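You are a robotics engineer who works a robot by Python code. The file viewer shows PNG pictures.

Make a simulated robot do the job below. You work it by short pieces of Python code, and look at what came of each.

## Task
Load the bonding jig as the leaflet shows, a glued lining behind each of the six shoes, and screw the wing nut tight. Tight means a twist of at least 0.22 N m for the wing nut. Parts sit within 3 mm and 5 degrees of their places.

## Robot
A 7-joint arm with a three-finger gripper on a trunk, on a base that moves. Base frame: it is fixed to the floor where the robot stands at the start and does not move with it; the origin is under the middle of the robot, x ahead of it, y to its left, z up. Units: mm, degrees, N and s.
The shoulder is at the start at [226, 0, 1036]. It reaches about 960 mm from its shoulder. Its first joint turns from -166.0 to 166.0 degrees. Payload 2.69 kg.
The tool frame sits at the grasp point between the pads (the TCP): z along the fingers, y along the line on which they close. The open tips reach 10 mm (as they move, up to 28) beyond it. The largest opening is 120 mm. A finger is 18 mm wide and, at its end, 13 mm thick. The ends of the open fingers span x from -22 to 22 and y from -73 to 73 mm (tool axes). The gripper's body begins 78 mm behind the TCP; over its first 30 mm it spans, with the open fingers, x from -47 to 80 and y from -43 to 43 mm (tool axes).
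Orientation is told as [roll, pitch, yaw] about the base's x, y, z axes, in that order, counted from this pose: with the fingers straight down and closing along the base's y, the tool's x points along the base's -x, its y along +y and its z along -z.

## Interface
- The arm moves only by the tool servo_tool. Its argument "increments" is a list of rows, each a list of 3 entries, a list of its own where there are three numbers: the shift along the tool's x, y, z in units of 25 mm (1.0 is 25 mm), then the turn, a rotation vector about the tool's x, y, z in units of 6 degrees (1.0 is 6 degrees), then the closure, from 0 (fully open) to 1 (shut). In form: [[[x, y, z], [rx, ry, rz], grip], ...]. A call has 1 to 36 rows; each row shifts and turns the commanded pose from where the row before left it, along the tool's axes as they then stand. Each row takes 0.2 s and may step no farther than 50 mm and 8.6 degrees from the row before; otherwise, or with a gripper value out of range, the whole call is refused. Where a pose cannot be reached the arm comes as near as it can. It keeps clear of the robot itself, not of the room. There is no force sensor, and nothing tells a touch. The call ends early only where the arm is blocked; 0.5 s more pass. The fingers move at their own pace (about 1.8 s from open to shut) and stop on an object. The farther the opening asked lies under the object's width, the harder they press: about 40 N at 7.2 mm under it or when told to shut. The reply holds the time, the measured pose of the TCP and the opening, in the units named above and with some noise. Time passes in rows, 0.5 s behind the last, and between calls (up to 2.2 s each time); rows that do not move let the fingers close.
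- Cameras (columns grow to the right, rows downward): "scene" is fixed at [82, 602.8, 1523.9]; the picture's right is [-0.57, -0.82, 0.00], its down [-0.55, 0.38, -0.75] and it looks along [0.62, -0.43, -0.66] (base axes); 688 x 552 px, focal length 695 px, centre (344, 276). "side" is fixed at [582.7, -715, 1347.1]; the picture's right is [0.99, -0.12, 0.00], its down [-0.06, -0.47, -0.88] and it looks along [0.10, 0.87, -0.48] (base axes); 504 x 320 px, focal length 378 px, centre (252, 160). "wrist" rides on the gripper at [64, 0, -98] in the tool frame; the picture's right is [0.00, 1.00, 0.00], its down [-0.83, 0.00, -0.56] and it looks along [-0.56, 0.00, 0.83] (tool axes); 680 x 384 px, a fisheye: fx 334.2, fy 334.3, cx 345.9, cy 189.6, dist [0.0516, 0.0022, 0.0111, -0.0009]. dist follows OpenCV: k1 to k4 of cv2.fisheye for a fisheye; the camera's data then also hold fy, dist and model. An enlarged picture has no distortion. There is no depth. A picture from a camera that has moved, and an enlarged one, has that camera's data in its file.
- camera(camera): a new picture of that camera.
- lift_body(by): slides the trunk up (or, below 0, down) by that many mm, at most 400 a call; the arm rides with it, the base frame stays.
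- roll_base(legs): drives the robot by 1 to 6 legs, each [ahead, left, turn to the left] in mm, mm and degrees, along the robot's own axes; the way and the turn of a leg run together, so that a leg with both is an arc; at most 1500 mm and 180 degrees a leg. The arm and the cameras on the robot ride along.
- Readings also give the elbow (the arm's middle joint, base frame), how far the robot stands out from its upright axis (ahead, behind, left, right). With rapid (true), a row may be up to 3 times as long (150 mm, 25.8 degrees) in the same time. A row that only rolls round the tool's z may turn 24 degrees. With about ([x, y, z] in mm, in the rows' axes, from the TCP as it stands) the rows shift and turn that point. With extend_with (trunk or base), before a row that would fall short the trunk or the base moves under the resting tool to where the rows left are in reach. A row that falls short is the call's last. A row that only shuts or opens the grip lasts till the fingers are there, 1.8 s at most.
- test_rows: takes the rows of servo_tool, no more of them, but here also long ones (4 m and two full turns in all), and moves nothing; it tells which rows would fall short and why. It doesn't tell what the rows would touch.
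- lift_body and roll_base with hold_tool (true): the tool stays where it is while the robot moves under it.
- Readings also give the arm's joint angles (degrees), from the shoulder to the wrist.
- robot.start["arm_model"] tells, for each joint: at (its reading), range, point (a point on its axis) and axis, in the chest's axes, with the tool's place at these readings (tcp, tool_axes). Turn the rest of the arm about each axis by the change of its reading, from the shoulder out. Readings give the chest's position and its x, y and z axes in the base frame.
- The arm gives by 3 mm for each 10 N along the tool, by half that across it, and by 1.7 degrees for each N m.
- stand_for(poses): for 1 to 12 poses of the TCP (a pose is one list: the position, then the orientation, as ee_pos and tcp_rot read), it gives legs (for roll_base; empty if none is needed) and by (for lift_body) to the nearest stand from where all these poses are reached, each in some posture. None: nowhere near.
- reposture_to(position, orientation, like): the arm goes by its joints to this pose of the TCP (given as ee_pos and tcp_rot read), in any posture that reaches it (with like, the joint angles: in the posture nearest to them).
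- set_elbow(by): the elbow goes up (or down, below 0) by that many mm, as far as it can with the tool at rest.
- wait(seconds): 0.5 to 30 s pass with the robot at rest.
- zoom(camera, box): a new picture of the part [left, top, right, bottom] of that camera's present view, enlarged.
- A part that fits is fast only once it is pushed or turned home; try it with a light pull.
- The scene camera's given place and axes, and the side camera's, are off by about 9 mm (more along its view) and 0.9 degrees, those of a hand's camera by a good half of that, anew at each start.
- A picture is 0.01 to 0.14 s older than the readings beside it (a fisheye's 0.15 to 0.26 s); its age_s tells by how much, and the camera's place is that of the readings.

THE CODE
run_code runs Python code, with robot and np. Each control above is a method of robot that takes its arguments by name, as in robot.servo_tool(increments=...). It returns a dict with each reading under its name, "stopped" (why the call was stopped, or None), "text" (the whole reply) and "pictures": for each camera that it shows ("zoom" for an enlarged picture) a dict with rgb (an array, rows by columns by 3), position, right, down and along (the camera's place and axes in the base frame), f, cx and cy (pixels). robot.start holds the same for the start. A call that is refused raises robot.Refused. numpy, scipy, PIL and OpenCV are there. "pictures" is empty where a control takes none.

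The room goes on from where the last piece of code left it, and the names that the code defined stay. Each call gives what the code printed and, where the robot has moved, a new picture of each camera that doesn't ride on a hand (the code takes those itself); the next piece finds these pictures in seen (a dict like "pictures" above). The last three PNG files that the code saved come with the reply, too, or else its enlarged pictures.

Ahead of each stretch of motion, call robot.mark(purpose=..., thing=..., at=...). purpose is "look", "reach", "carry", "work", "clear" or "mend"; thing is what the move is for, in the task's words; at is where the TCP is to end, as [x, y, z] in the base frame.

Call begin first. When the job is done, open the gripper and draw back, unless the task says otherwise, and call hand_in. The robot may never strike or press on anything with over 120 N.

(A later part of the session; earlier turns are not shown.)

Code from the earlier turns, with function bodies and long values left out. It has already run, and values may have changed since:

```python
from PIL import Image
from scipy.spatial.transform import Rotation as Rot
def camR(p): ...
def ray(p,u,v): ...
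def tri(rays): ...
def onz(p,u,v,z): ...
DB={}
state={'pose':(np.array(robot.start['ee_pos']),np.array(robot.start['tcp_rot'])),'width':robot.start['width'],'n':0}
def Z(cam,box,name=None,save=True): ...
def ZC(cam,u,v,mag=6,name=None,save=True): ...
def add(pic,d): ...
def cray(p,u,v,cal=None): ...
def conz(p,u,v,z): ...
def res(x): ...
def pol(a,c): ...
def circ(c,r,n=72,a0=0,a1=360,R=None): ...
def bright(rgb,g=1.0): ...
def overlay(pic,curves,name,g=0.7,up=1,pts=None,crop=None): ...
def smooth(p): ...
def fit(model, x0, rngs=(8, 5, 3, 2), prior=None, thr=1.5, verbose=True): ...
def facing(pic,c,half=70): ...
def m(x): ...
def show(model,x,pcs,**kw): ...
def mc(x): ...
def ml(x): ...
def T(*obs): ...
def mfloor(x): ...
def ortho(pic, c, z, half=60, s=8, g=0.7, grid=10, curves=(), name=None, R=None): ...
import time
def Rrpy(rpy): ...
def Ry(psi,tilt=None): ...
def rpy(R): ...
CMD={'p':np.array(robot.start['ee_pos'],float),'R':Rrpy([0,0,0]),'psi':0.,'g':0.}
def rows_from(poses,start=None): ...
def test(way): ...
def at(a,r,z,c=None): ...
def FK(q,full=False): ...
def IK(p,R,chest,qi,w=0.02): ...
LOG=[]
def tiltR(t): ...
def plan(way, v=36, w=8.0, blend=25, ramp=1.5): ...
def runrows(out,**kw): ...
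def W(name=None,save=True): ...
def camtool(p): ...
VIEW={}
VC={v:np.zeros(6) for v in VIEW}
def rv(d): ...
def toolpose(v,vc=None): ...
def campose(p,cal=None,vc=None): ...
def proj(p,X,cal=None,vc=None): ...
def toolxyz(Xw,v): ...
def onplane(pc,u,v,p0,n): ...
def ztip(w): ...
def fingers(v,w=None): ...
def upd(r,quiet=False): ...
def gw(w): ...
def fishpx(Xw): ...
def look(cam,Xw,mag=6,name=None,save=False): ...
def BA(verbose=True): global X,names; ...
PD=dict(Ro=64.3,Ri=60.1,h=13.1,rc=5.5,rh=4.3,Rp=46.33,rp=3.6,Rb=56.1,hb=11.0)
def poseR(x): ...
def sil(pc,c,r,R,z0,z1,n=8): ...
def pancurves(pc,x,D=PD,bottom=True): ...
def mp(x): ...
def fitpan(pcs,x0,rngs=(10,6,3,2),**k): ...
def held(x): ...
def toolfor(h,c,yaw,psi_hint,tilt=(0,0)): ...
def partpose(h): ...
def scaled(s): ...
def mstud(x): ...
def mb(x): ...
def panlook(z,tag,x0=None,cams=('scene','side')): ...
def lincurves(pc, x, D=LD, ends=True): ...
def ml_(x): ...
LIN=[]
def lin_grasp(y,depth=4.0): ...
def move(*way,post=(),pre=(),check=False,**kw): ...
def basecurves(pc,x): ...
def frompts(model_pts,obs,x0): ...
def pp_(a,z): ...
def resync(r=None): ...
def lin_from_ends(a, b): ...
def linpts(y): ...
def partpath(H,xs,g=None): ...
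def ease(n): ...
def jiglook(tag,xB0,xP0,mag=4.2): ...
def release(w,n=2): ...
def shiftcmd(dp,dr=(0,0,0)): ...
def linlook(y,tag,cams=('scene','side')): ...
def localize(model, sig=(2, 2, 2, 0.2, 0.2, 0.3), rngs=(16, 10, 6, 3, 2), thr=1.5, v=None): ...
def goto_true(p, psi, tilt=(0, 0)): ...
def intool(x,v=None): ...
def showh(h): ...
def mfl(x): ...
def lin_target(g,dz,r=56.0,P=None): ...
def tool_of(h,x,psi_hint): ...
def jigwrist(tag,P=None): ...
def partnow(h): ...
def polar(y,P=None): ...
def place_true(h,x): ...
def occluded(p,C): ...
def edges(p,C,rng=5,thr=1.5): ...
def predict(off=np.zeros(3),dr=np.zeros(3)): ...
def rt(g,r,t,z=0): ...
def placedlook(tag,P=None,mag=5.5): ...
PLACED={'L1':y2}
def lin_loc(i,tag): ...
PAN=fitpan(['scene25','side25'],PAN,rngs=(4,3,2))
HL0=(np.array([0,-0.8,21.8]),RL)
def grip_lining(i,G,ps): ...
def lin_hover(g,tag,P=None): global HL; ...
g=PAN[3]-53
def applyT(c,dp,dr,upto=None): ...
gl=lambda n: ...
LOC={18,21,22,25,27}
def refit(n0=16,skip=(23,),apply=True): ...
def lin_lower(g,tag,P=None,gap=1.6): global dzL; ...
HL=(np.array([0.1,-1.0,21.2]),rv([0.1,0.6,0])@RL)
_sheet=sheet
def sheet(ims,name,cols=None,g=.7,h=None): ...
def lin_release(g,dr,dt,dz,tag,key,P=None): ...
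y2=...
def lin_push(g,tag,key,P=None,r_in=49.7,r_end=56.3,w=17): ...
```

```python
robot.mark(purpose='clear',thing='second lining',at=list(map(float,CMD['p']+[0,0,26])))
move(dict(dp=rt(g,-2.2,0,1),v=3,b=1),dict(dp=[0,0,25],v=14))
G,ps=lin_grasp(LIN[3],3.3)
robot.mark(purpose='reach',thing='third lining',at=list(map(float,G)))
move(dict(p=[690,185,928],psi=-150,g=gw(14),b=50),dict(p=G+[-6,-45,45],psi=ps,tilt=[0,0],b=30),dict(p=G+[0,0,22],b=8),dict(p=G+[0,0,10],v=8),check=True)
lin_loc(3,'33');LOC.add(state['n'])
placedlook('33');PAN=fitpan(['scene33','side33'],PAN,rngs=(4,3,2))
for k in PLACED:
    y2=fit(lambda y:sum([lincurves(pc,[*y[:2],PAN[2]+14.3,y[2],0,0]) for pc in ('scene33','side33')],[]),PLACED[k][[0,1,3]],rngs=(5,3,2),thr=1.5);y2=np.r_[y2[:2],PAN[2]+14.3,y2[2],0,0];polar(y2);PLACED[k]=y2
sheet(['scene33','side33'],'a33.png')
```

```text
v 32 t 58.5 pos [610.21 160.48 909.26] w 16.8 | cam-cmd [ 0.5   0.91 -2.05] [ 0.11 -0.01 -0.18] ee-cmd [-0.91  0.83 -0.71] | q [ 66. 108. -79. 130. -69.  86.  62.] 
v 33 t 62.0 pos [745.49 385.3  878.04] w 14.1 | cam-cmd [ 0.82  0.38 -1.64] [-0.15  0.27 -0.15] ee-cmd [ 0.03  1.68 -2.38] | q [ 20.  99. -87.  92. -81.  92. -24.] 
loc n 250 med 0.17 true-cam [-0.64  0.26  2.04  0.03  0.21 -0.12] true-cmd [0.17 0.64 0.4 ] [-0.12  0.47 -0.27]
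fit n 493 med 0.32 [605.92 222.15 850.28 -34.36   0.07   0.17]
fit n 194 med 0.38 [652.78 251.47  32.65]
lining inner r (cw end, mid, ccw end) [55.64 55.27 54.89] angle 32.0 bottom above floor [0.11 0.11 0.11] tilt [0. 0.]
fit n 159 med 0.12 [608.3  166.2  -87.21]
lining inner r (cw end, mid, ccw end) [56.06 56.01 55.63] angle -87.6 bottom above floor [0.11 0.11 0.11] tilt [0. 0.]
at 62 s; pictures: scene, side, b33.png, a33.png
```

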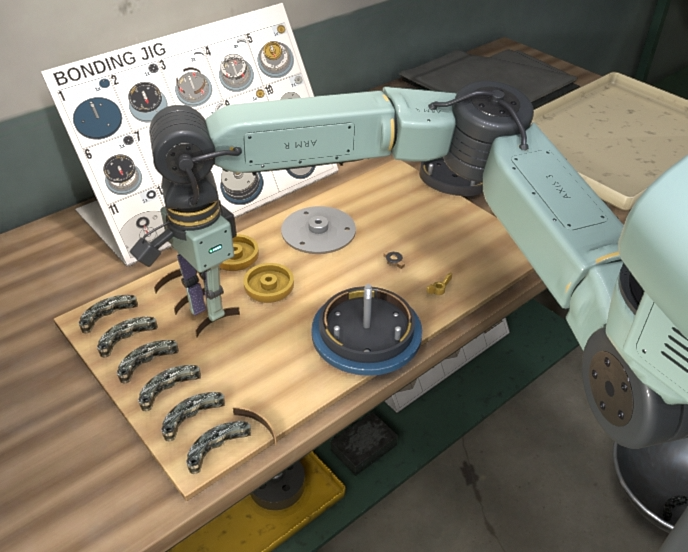

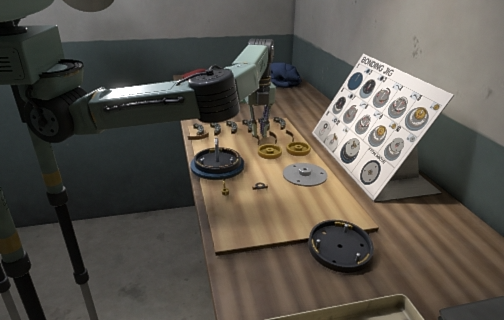

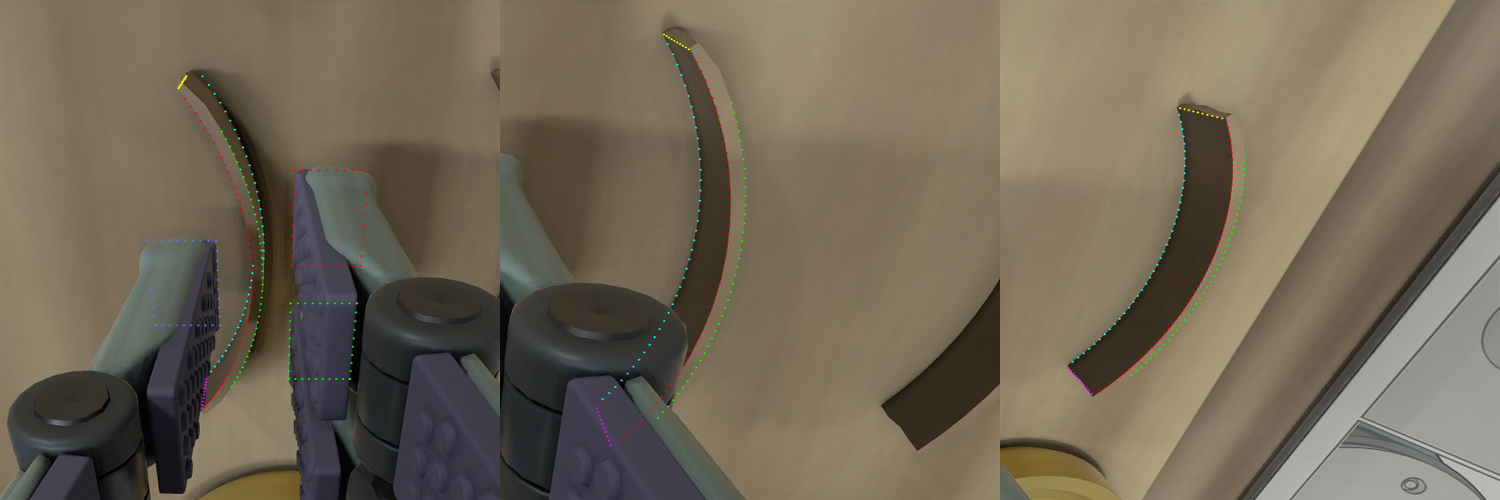

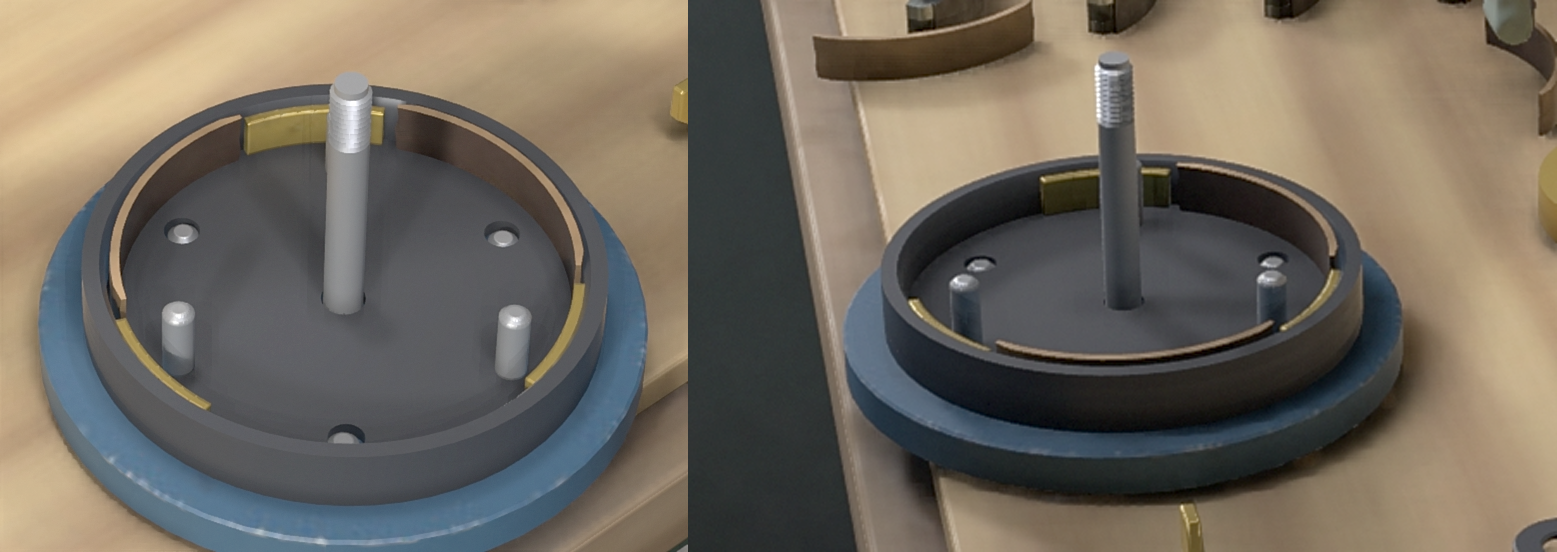

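```python
g=PAN[3]+240-53;t=tool_of(HL0,lin_target(g,18,55.2),g-90);print(t)
wayc=lambda:[dict(dp=[0,0,22],b=12,v=16),dict(p=[660,345,925],psi=-25,b=45),dict(p=[560,305,928],psi=35,b=40),dict(t,p=t['p']+[0,0,22],b=14),dict(t,p=t['p']+[0,0,8],b=3),dict(t,v=7)]
out=plan(wayc());print(len(out),robot.test_rows(increments=rows_from([(k[:3],Ry(k[3],tiltR(k[4:])),g_) for k,g_ in out[:36]]))['text'])
grip_lining(3,G,ps)
robot.mark(purpose='carry',thing='third lining into the first pan',at=list(map(float,t['p']-[0,0,13])))
move(*wayc(),check=True)
lin_hover(g,'35');LOC.add(state['n'])
```

```text
{'p': array([556.19, 247.89, 904.27]), 'psi': np.float64(62.63650400502718), 'tilt': array([0., 0.])}
23 every row is in reach
v 34 t 63.5 pos [744.37 384.89 865.8 ] w 2.6 | cam-cmd [-0.13  0.61 -3.49] [-0.08  0.15  0.11] ee-cmd [-0.4   0.52 -3.28] | q [ 21.  98. -88.  93. -82.  91. -24.] 
v 35 t 68.6 pos [557.62 248.86 902.59] w 2.6 | cam-cmd [ 1.44  0.97 -1.69] [0.01 0.05 0.01] ee-cmd [ 1.51  0.51 -1.47] | q [  49.   95.  -73.  136.  -74.   98. -154.] 
loc n 226 med 0.14 true-cam [-1.13 -0.16  1.72 -0.01  0.1  -0.19] true-cmd [0.31 0.82 0.04] [ 0.    0.15 -0.18]
fit n 128 med 0.21 [557.47 248.4  883.95 152.25   0.47   0.29]
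lining inner r (cw end, mid, ccw end) [55.56 55.1  54.72] angle 151.6 bottom above floor [19.55 19.47 19.2 ] tilt [0.47 0.29]
in tool [-0.2  -1.06 20.36] [-0.34 -0.35  0.21]
at 69 s; pictures: scene, side, b35.png, a35.png
```

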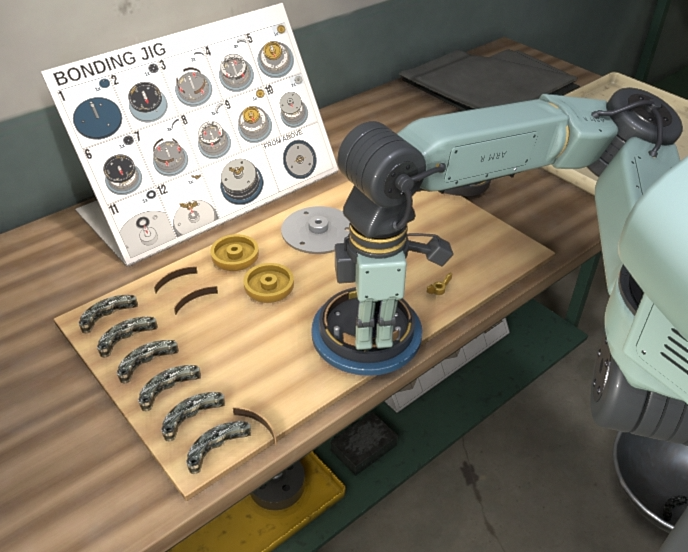

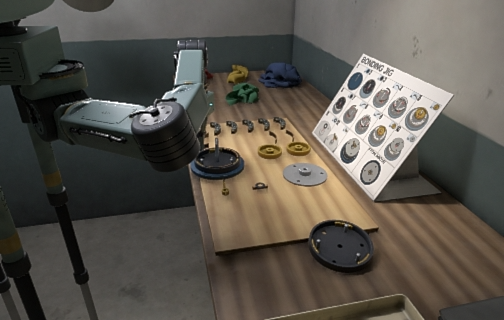

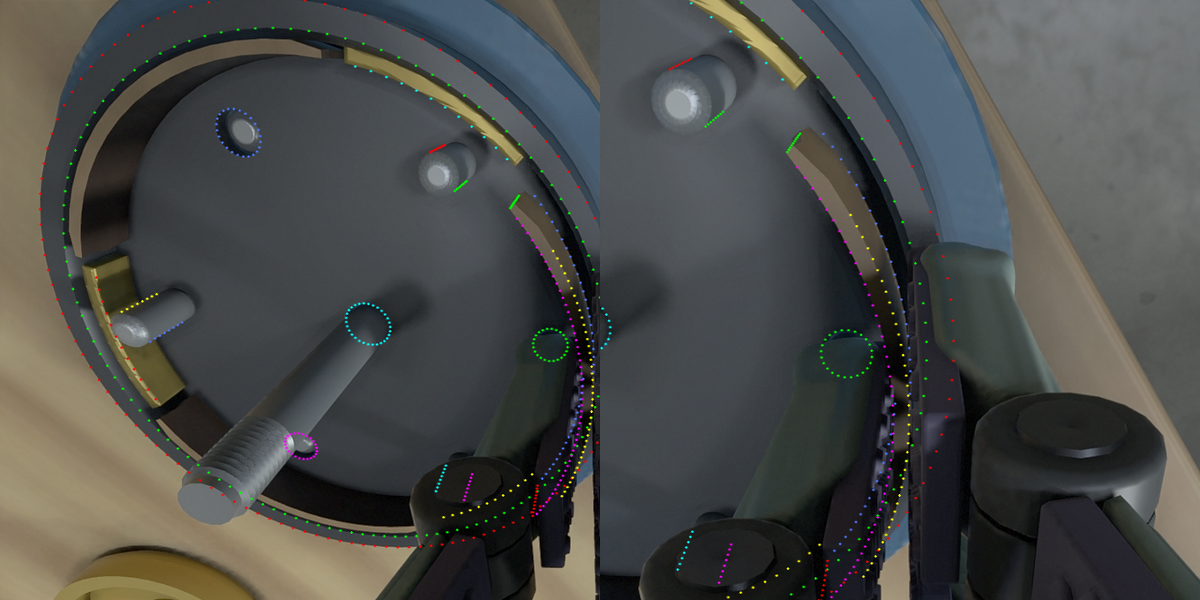

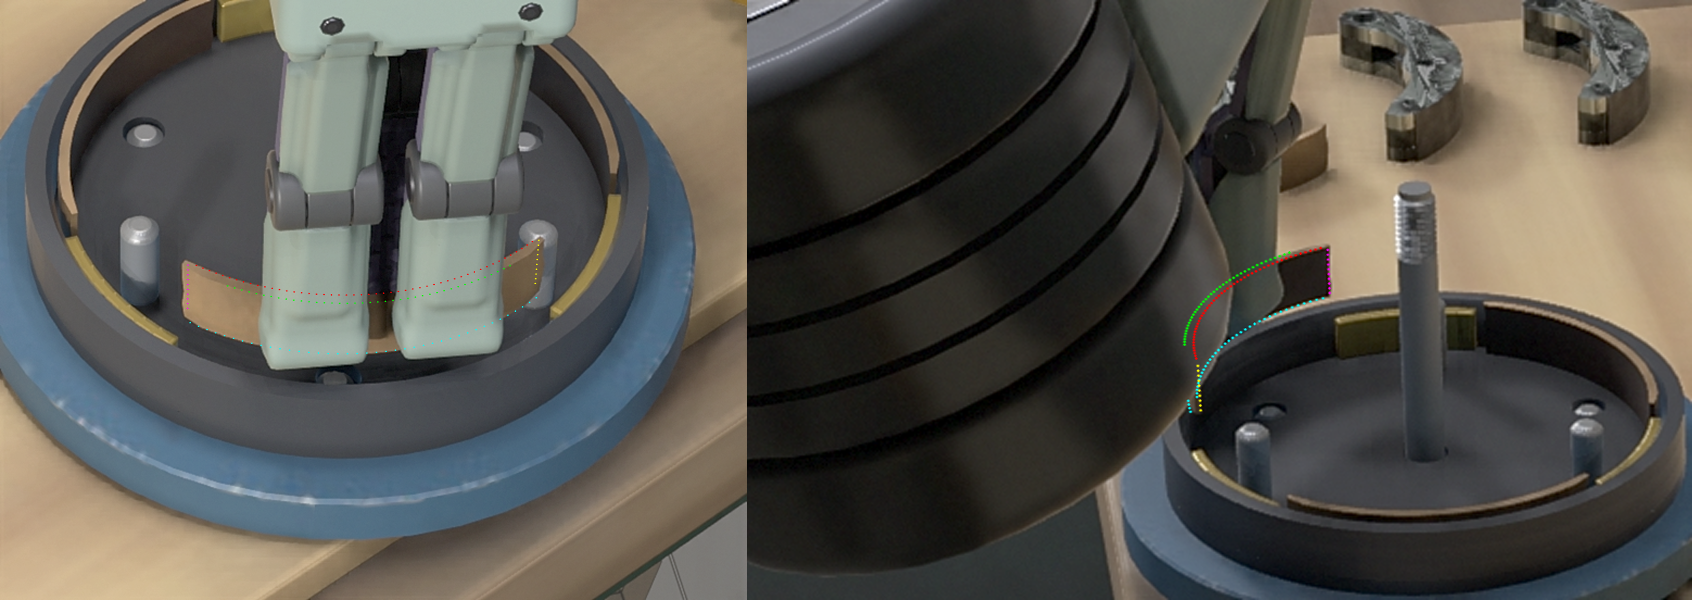

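```python
HL=(np.array([-0.2,-1.0,20.6]),HL[1])
y,y2=lin_lower(g,'36',gap=1.5)
```

```text
v 36 t 69.8 pos [556.33 246.62 887.78] w 2.6 | cam-cmd [ 1.66 -1.   -3.27] [ 0.08 -0.23  0.1 ] ee-cmd [ 0.93  0.49 -1.45] | q [  50.   94.  -74.  138.  -76.   97. -154.] 
loc n 189 med 0.12 true-cam [-1.29  2.02  2.11  0.05  0.21 -0.22] true-cmd [ 0.37  1.03 -1.16] [ 0.12 -0.02 -0.12]
lining inner r (cw end, mid, ccw end) [56.21 56.2  55.78] angle 152.3 bottom above floor [4.96 4.82 4.73] tilt [ 0.12 -0.17]
tips above rim 0.29372346144004347
fit n 64 med 0.19 [556.3  248.35 869.33 152.22   1.14  -0.21]
lining inner r (cw end, mid, ccw end) [55.95 56.11 55.9 ] angle 152.2 bottom above floor [5.45 4.86 4.11] tilt [ 1.14 -0.21]
at 70 s; pictures: scene, side, a36.png
```

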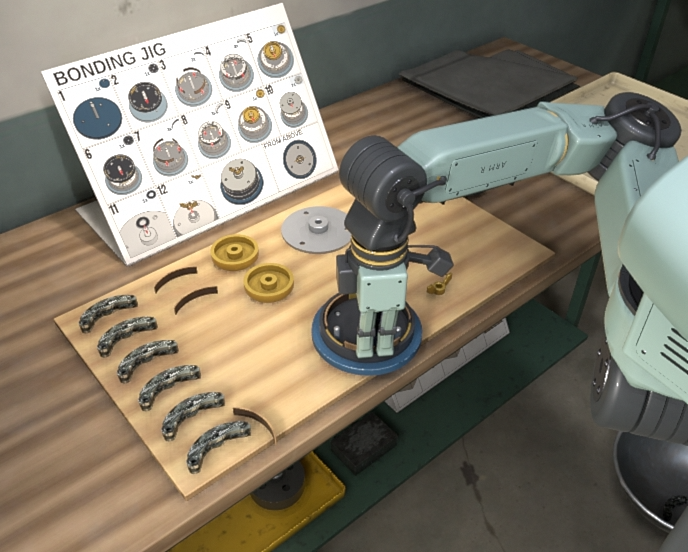

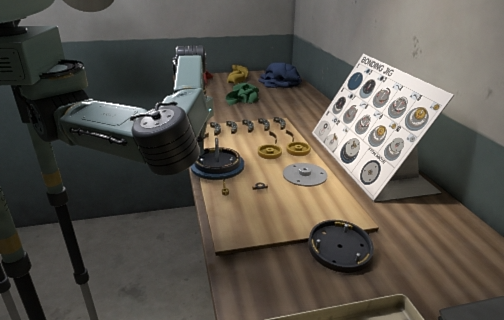

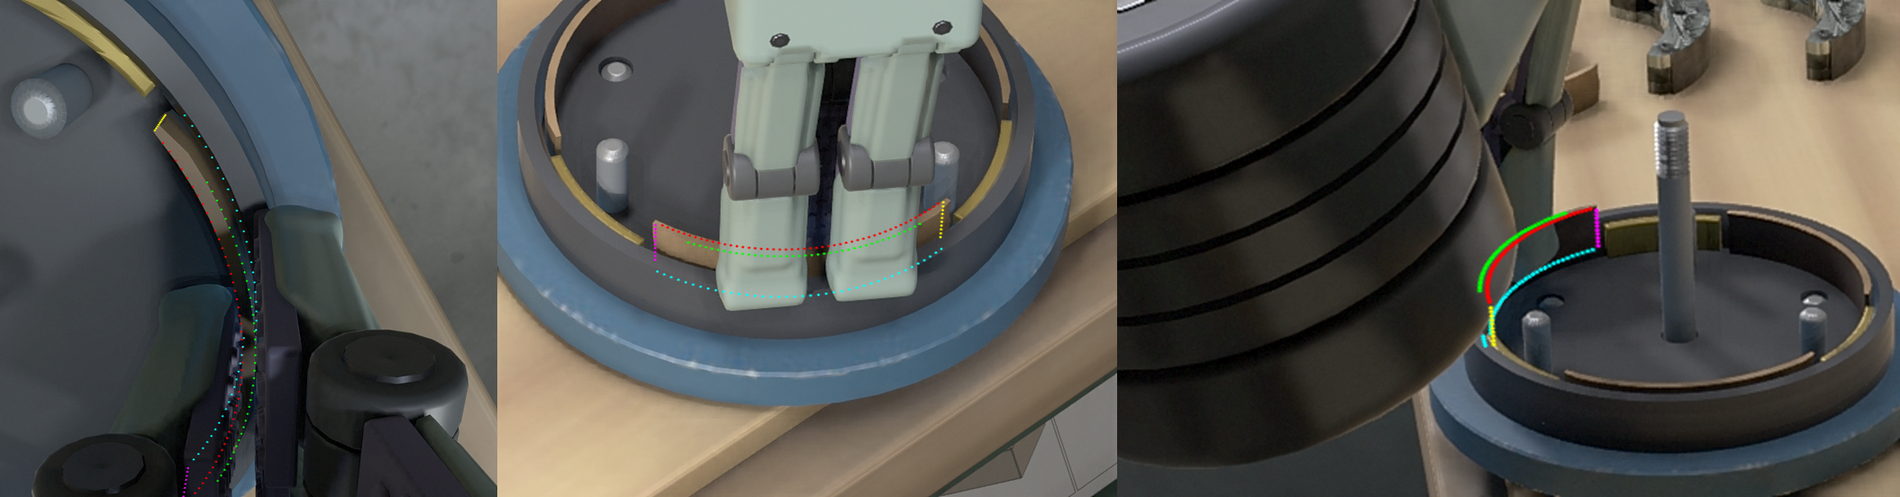

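```python
def lin_measure(g,tag,key,P=None,pcs=('scene','side','wt')):
    best=None
    for r0 in (53,54.2,55.2,56.2):
        mdl=lambda y:sum([lincurves(pc+tag,[y[0],y[1],(PAN if P is None else P)[2]+14.3,y[2],0,0]) for pc in pcs],[])
        y=fit(mdl,lin_target(g,0,r0,P)[[0,1,3]],rngs=(6,4,3,2),thr=1.5,verbose=False)
        sc=sum(len(edges(DB[pc],C,1.5,1.5)[0]) for pc,C in mdl(y))
        if best is None or sc>best[0]: best=(sc,y)
    y=best[1];y2=np.r_[y[:2],(PAN if P is None else P)[2]+14.3,y[2],0,0];print('score',best[0]);polar(y2,P);PLACED[key]=y2
    sheet([overlay(pc+tag,[C for q,C in lincurves(pc+tag,y2)],None) for pc in pcs],f'a{tag}.png',h=552)
def lin_release(g,dr,dt,dz,tag,key,P=None,w=6.5):
    off=toolpose(state['n'])[0]-CMD['p']
    if dr or dt or dz: move(dict(dp=rt(g,dr,dt,dz),v=2),post=[1.0,gw(w),gw(w)])
    else: move(pre=[gw(w),gw(w)])
    assert state['width']>4.5,state['width']
    predict(off);p,R=jigwrist(tag,P);placedlook(tag,P);lin_measure(g,tag,key,P)
lin_release(g,0,0,0,'37','L3')
```

```text
v 37 t 70.8 pos [554.39 249.13 890.56] w 6.3 | cam-cmd [-0.28  1.52 -0.49] [ 0.01 -0.13  0.16] ee-cmd [-0.97  1.29 -0.65] | q [  49.   94.  -74.  138.  -76.   98. -154.] 
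loc n 99 med 0.27 true-cam [ 0.86  0.3  -0.86  0.05  0.54 -0.36] true-cmd [ 0.58  1.82 -1.35] [ 0.06  0.42 -0.2 ]
score 73
lining inner r (cw end, mid, ccw end) [55.74 54.61 53.76] angle 153.1 bottom above floor [0.11 0.11 0.11] tilt [0. 0.]
at 71 s; pictures: scene, side, a37.png
```

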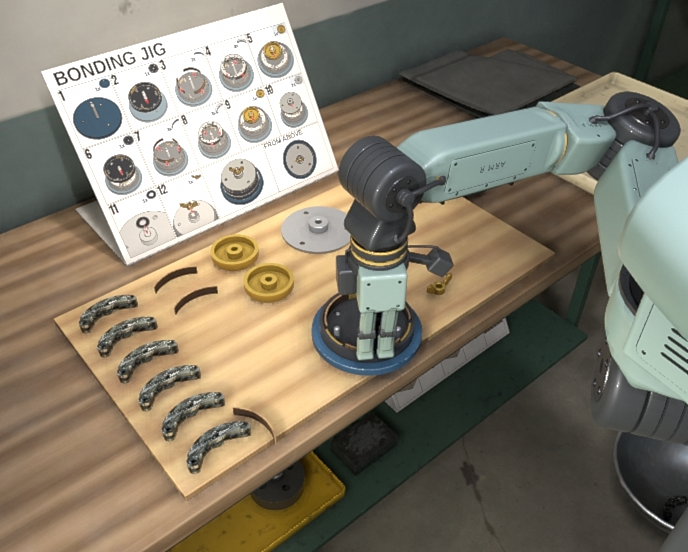

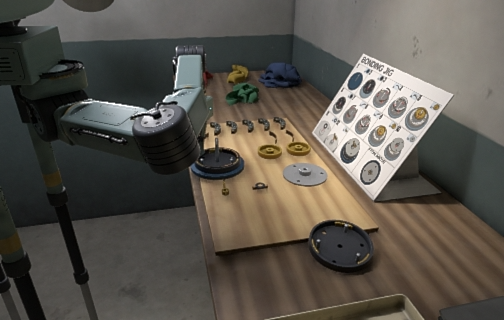

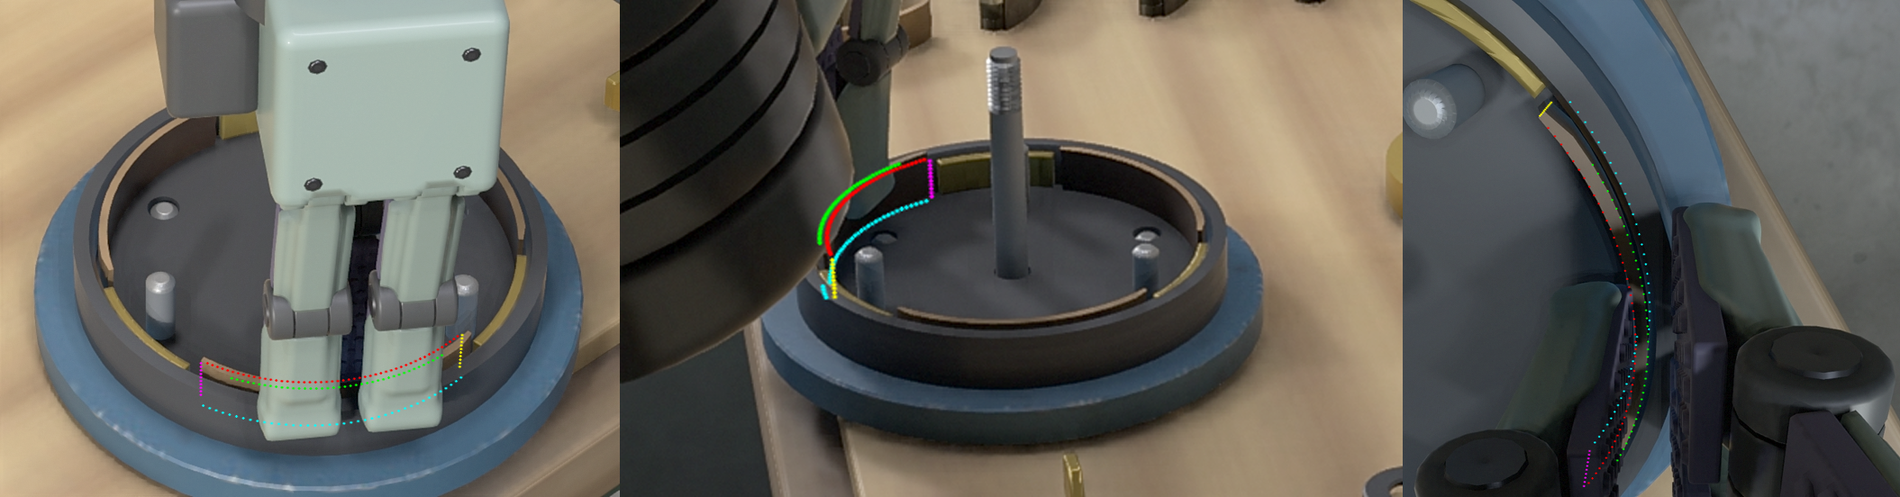

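```python
import io,contextlib
def robustloc(model,sig=(2,2,2,.25,.25,.4),thr=1.2,off=np.zeros(3),rngs=(20,12,7,4,2)):
    v=state['n'];p,R=VIEW[v];best=None
    dr=np.degrees(Rot.from_matrix(CMD['R']@R.T).as_rotvec())
    for x0 in (np.r_[-1,0,1.9,.1,.17,-.2],np.r_[CMD['p']-p,dr],np.r_[CMD['p']+off-p,dr],np.r_[state['pose'][0]+[-.7,0,1.9]-p,.1,.17,-.2],np.r_[(CMD['p']-p+[-1,0,1.9])/2,.1,.17,-.2]):
        for rg in (rngs,rngs[2:]):
            VC[v]=x0.copy()
            with contextlib.redirect_stdout(io.StringIO()): localize(model,sig=sig,rngs=rg,thr=thr)
            sc=sum(len(edges(DB[pc],C,1.5,thr)[0]) for pc,C in model())
            if best is None or sc>best[0]: best=(sc,VC[v].copy())
    VC[v]=best[1];LOC.add(v)
    return localize(model,sig=sig,rngs=(2,),thr=thr)
def jigwrist(tag,P=None,extra=None):
    P=PAN if P is None else P
    v=state['n'];off=toolpose(v)[0]-CMD['p']
    look('wrist',np.r_[P[:2],P[2]+4],2.6,'wp'+tag);look('wrist',CMD['p']+[0,0,-30]+CMD['R'][:,0]*10,3.2,'wt'+tag)
    return robustloc(lambda:pancurves('wp'+tag,P)+pancurves('wt'+tag,P)+(extra() if extra else []),off=off)
t0=time.time();p,R=jigwrist('37');print(time.time()-t0)
lin_measure(g,'37','L3')
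overlay('wp37',[C for q,C in pancurves('wp37',PAN)],'b37.png');
```

```text
loc n 216 med 0.17 true-cam [-1.32  0.15 -0.33  0.01  0.11 -0.18] true-cmd [-1.6   1.67 -0.83] [ 0.02 -0.01 -0.02]
12.283738136291504
score 62
lining inner r (cw end, mid, ccw end) [56.72 56.32 55.46] angle 152.7 bottom above floor [0.11 0.11 0.11] tilt [0. 0.]
at 71 s; pictures: a37.png, b37.png
```

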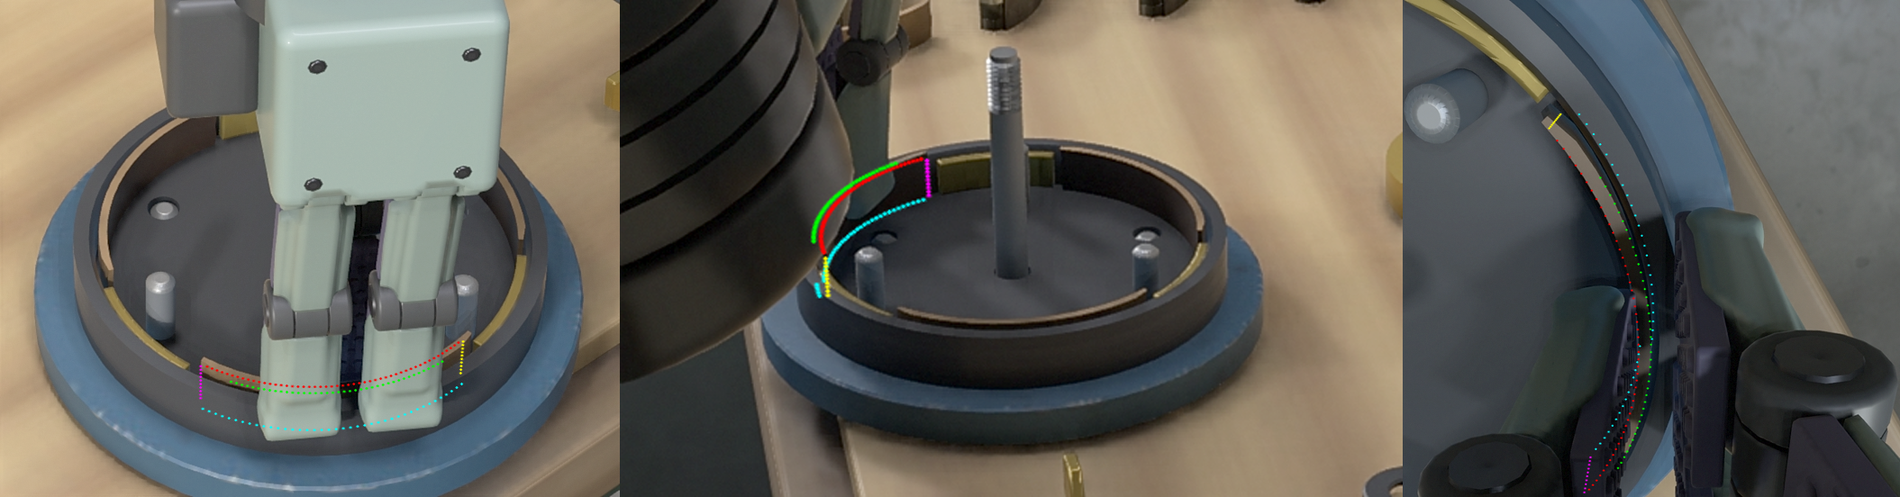

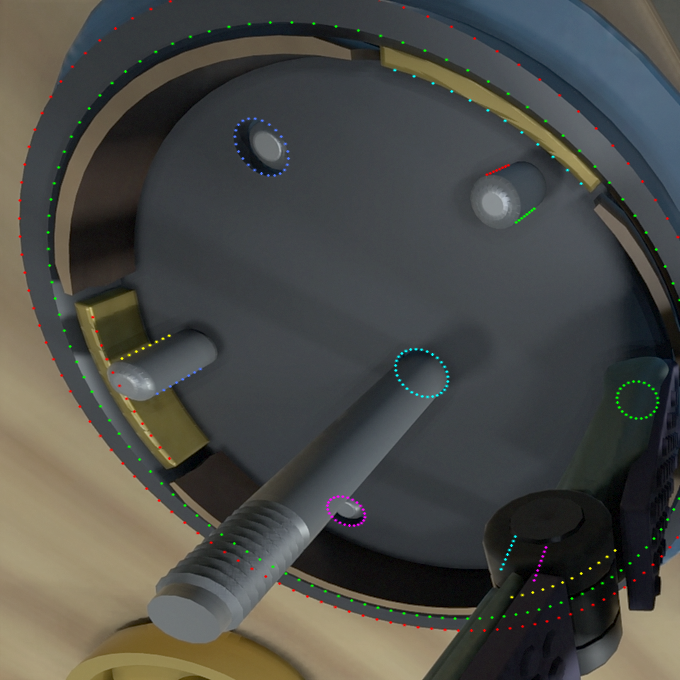

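```python
look('wrist',at(g+35,55,864,PAN[:2]),6,'w37e')
for r0,da in ((55.5,1.5),(54.5,1.5),(55.5,2.5)):
    y0=lin_target(g+da,0.2,r0)
    y2=fit(lambda y:sum([lincurves(pc,y) for pc in ('scene37','side37','wt37','w37e')],[]),y0,rngs=(8,5,3,2),thr=1.5);polar(y2)
look('scene',at(g,55,864,PAN[:2]),6,'t1')
sheet([overlay('w37e',[C for q,C in lincurves('w37e',y2)],None),overlay('t1',[C for q,C in lincurves('t1',y2)],None,up=2)],'a37c.png',h=850)
```

```text
fit n 128 med 0.36 [555.05 246.62 866.86 153.82  -4.33  -2.67]
lining inner r (cw end, mid, ccw end) [55.86 56.45 56.52] angle 154.3 bottom above floor [1.66 2.38 4.94] tilt [-4.33 -2.67]
fit n 93 med 0.31 [557.15 245.51 863.54 156.41   4.5    0.34]
lining inner r (cw end, mid, ccw end) [55.47 54.08 53.12] angle 154.4 bottom above floor [ 1.03 -0.93 -3.79] tilt [4.5  0.34]
fit n 115 med 0.24 [554.87 246.09 865.76 155.17  -2.54  -2.19]
lining inner r (cw end, mid, ccw end) [56.32 56.39 55.98] angle 154.9 bottom above floor [1.1  1.29 2.78] tilt [-2.54 -2.19]
at 71 s; pictures: a37c.png
```

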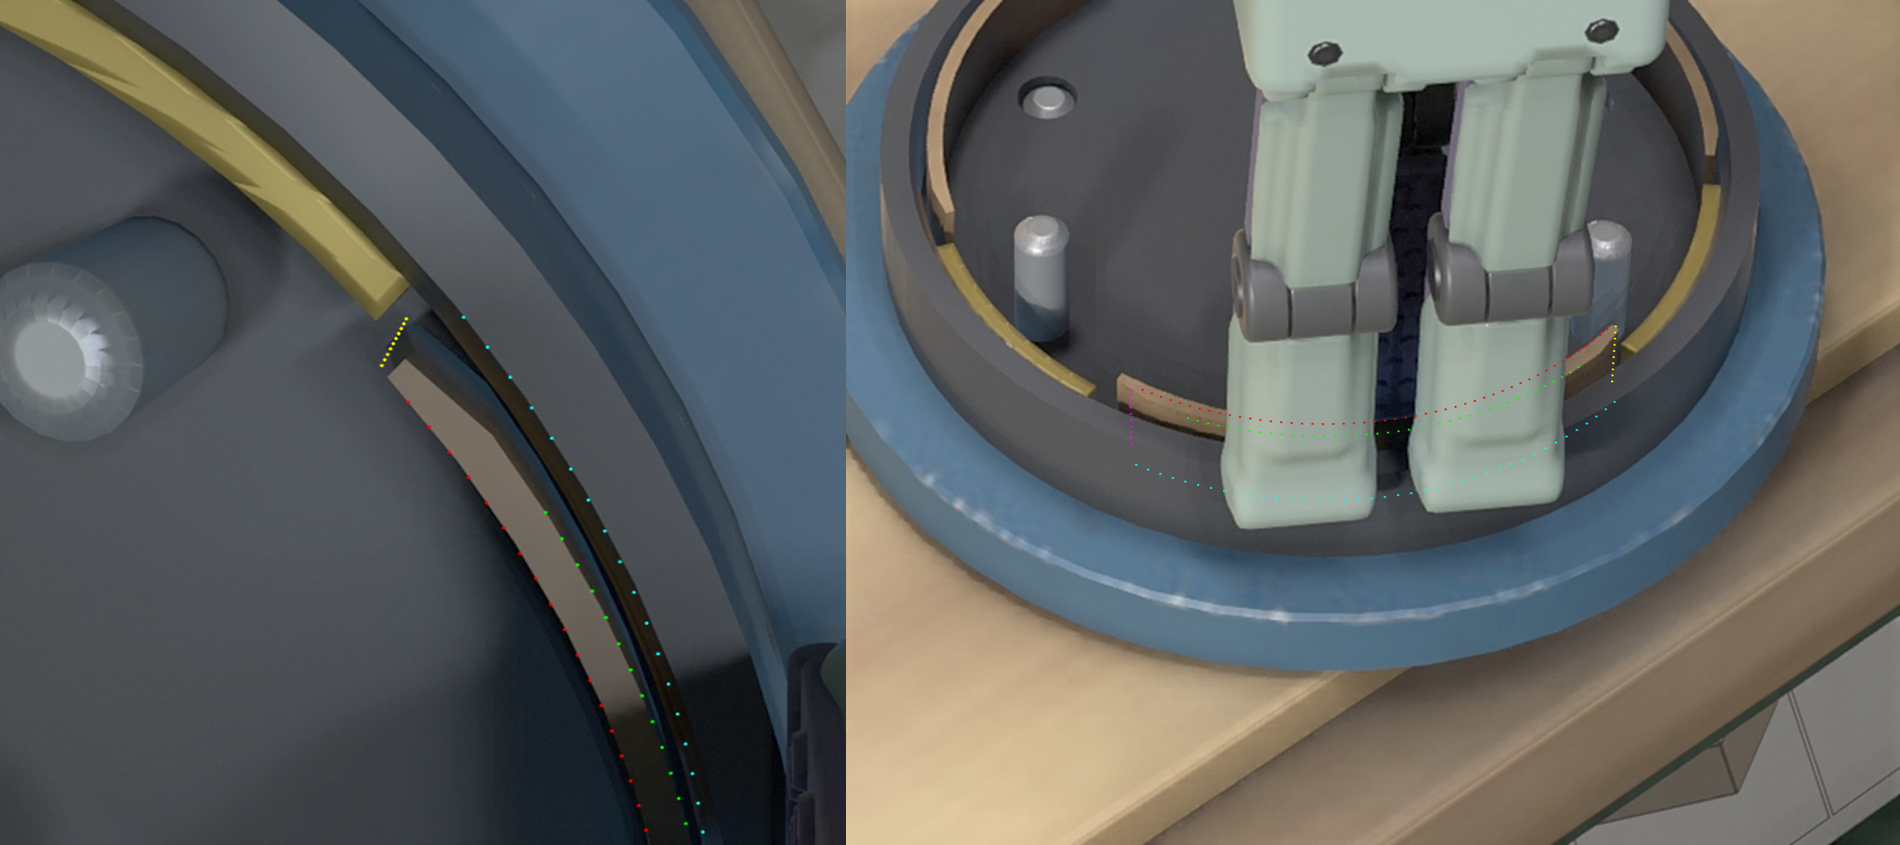

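```python
robot.mark(purpose='clear',thing='third lining',at=list(map(float,CMD['p']+[0,0,22])))
move(dict(dp=rt(g,-1.8,0,0.8),v=2,b=0.5),dict(dp=[0,0,22],v=12))
predict();p,R=jigwrist('38');placedlook('38');lin_measure(g,'38','L3')
y2=fit(lambda y:sum([lincurves(pc,y) for pc in ('scene38','side38','wt38')],[]),PLACED['L3'],rngs=(5,3,2),thr=1.5);polar(y2)
```

```text
v 38 t 72.1 pos [556.17 246.73 912.59] w 6.3 | cam-cmd [-0.1  -0.06 -1.26] [-0.04 -0.1   0.14] ee-cmd [ 0.93  0.01 -3.25] | q [  49.   96.  -71.  136.  -73.   99. -154.] 
loc n 253 med 0.15 true-cam [-0.61  0.75 -2.6   0.09  0.   -0.25] true-cmd [-0.71  0.7  -3.86] [ 0.05 -0.1  -0.11]
score 106
lining inner r (cw end, mid, ccw end) [54.64 53.61 53.32] angle 152.9 bottom above floor [0.11 0.11 0.11] tilt [0. 0.]
fit n 181 med 0.19 [558.5  247.08 865.01 153.16   0.3    0.3 ]
lining inner r (cw end, mid, ccw end) [54.49 53.57 53.42] angle 152.3 bottom above floor [0.54 0.54 0.37] tilt [0.3 0.3]
at 72 s; pictures: scene, side, a38.png
```

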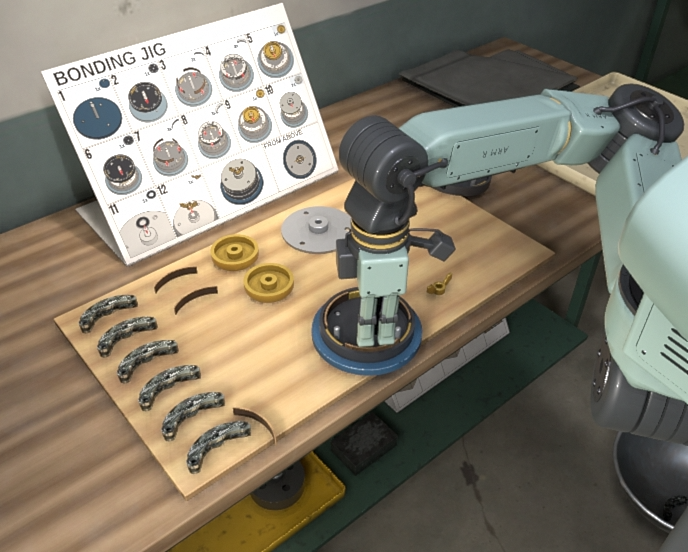

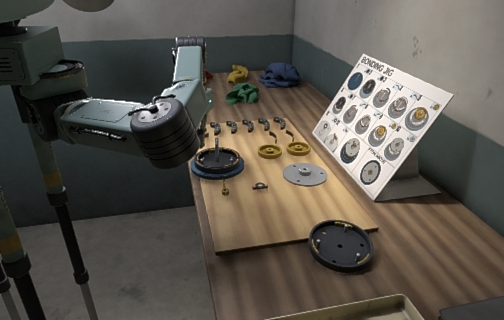

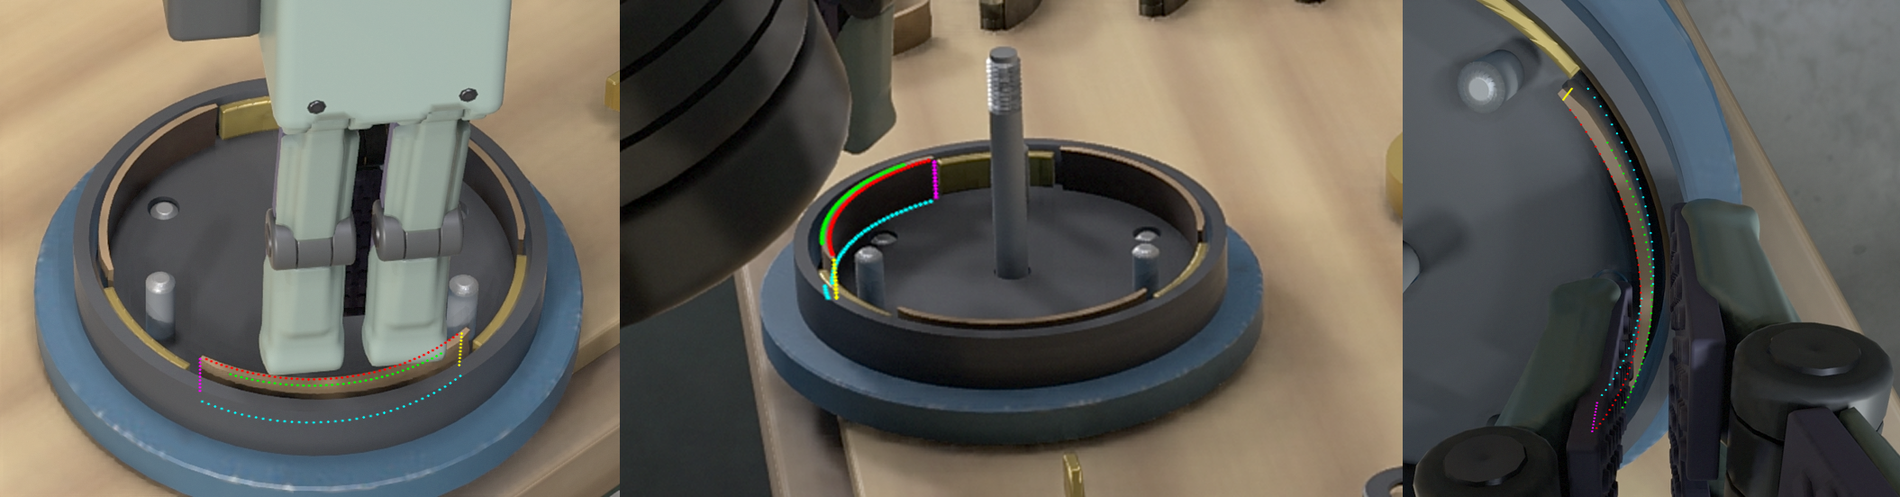

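```python
for a,b in zip(LOG[15:-1],LOG[16:]):
    print(b['n'],'move',np.round(b['cp']-a['cp']),'cam-cmd',b['vp']-b['cp'],'ee-cmd',b['p']-b['cp'],'pic-cmd',toolpose(b['n'])[0]-b['cp'] if b['n'] in VC else '')
for i in range(2):
    upd(robot.wait(seconds=0.5));predict();jigwrist('39')
```

```text
17 move [ 0.  0. 38.] cam-cmd [-0.26 -0.22 -2.8 ] ee-cmd [-1.13  0.44 -1.18] pic-cmd 
18 move [-20. 213. -37.] cam-cmd [ 0.28 -0.39 -2.61] ee-cmd [ 0.51 -0.   -2.27] pic-cmd [-0.6   0.53 -0.39]
19 move [ -0.   0. -13.] cam-cmd [ 1.26 -0.1  -2.36] ee-cmd [ 0.69  0.38 -2.49] pic-cmd 
20 move [ 0. -0. 22.] cam-cmd [ 1.68 -0.37 -1.82] ee-cmd [ 0.76  1.27 -1.49] pic-cmd [ 1.17  1.31 -1.09]
21 move [  23. -152.   15.] cam-cmd [ 0.22  0.95 -0.66] ee-cmd [ 0.99 -0.25 -1.65] pic-cmd [0.3  0.36 0.04]
22 move [ -0.   1. -16.] cam-cmd [ 1.14  0.8  -0.68] ee-cmd [ 0.65  0.5  -0.62] pic-cmd [ 0.06 -0.9   0.41]
23 move [ 0.  1. -0.] cam-cmd [ 0.66 -0.7  -0.36] ee-cmd [ 1.07 -0.76 -0.53] pic-cmd [ 1.01 -0.52 -0.3 ]
24 move [-0. -0. 20.] cam-cmd [ 0.45  0.34 -2.1 ] ee-cmd [ 0.    0.7  -1.43] pic-cmd 
25 move [ 35. 124. -30.] cam-cmd [ 1.89  0.78 -1.78] ee-cmd [-0.19 -0.3  -2.05] pic-cmd [0.27 0.23 0.93]
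26 move [ -0.   0. -12.] cam-cmd [ 0.75  1.16 -2.53] ee-cmd [ 0.55 -0.18 -1.48] pic-cmd 
27 move [ -79. -213.   35.] cam-cmd [ 1.32  0.64 -3.13] ee-cmd [ 0.2   0.17 -3.5 ] pic-cmd [-0.14 -0.51 -1.25]
28 move [ -0.   0. -11.] cam-cmd [ 0.28  0.78 -2.89] ee-cmd [ 1.3   0.29 -2.12] pic-cmd [-0.32  0.79 -0.16]
29 move [ 0. -1. -1.] cam-cmd [-0.07 -0.03 -1.21] ee-cmd [ 0.95  0.38 -1.52] pic-cmd [-0.91  0.09 -1.36]
30 move [ 0. -1.  2.] cam-cmd [-0.06  0.62 -0.61] ee-cmd [-0.21  0.34 -0.01] pic-cmd 
31 move [ 0. -7. -8.] cam-cmd [-0.22  0.64 -2.11] ee-cmd [-0.11 -0.17 -3.61] pic-cmd [-1.89  1.04 -2.02]
32 move [-0.  2. 26.] cam-cmd [ 0.5   0.91 -2.05] ee-cmd [-0.91  0.83 -0.71] pic-cmd 
33 move [135. 225. -32.] cam-cmd [ 0.82  0.38 -1.64] ee-cmd [ 0.03  1.68 -2.38] pic-cmd [0.17 0.64 0.4 ]
34 move [ -0.  -1. -10.] cam-cmd [-0.13  0.61 -3.49] ee-cmd [-0.4   0.52 -3.28] pic-cmd 
35 move [-188. -136.   35.] cam-cmd [ 1.44  0.97 -1.69] ee-cmd [ 1.51  0.51 -1.47] pic-cmd [0.31 0.82 0.04]
36 move [ -2.  -0. -13.] cam-cmd [ 1.66 -1.   -3.27] ee-cmd [ 0.93  0.49 -1.45] pic-cmd [ 0.37  1.03 -1.16]
37 move [0. 0. 0.] cam-cmd [-0.28  1.52 -0.49] ee-cmd [-0.97  1.29 -0.65] pic-cmd [-1.6   1.67 -0.83]
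38 move [ 2. -1. 23.] cam-cmd [-0.1  -0.06 -1.26] ee-cmd [ 0.93  0.01 -3.25] pic-cmd [-0.71  0.7  -3.86]
v 39 t 72.6 pos [556.35 246.69 912.27] w 6.3 | cam-cmd [ 0.08 -0.09 -1.59] [-0.06 -0.09  0.14] ee-cmd [ 1.03  0.01 -3.55] | q [  49.   96.  -71.  136.  -73.   99. -154.] 
loc n 273 med 0.12 true-cam [-0.6   0.85  0.05  0.03 -0.02 -0.22] true-cmd [-0.52  0.75 -1.53] [-0.03 -0.11 -0.08]
v 40 t 73.1 pos [556.35 246.7  912.27] w 6.3 | cam-cmd [ 0.08 -0.08 -1.58] [-0.06 -0.09  0.14] ee-cmd [ 1.03  0.01 -3.55] | q [  49.   96.  -71.  136.  -73.   99. -154.] 
loc n 275 med 0.11 true-cam [-0.57  0.84  0.01  0.04 -0.01 -0.23] true-cmd [-0.49  0.76 -1.57] [-0.02 -0.11 -0.09]
at 73 s; pictures: scene, side, 310_zoom.png, 313_zoom.png, 314_zoom.png
```

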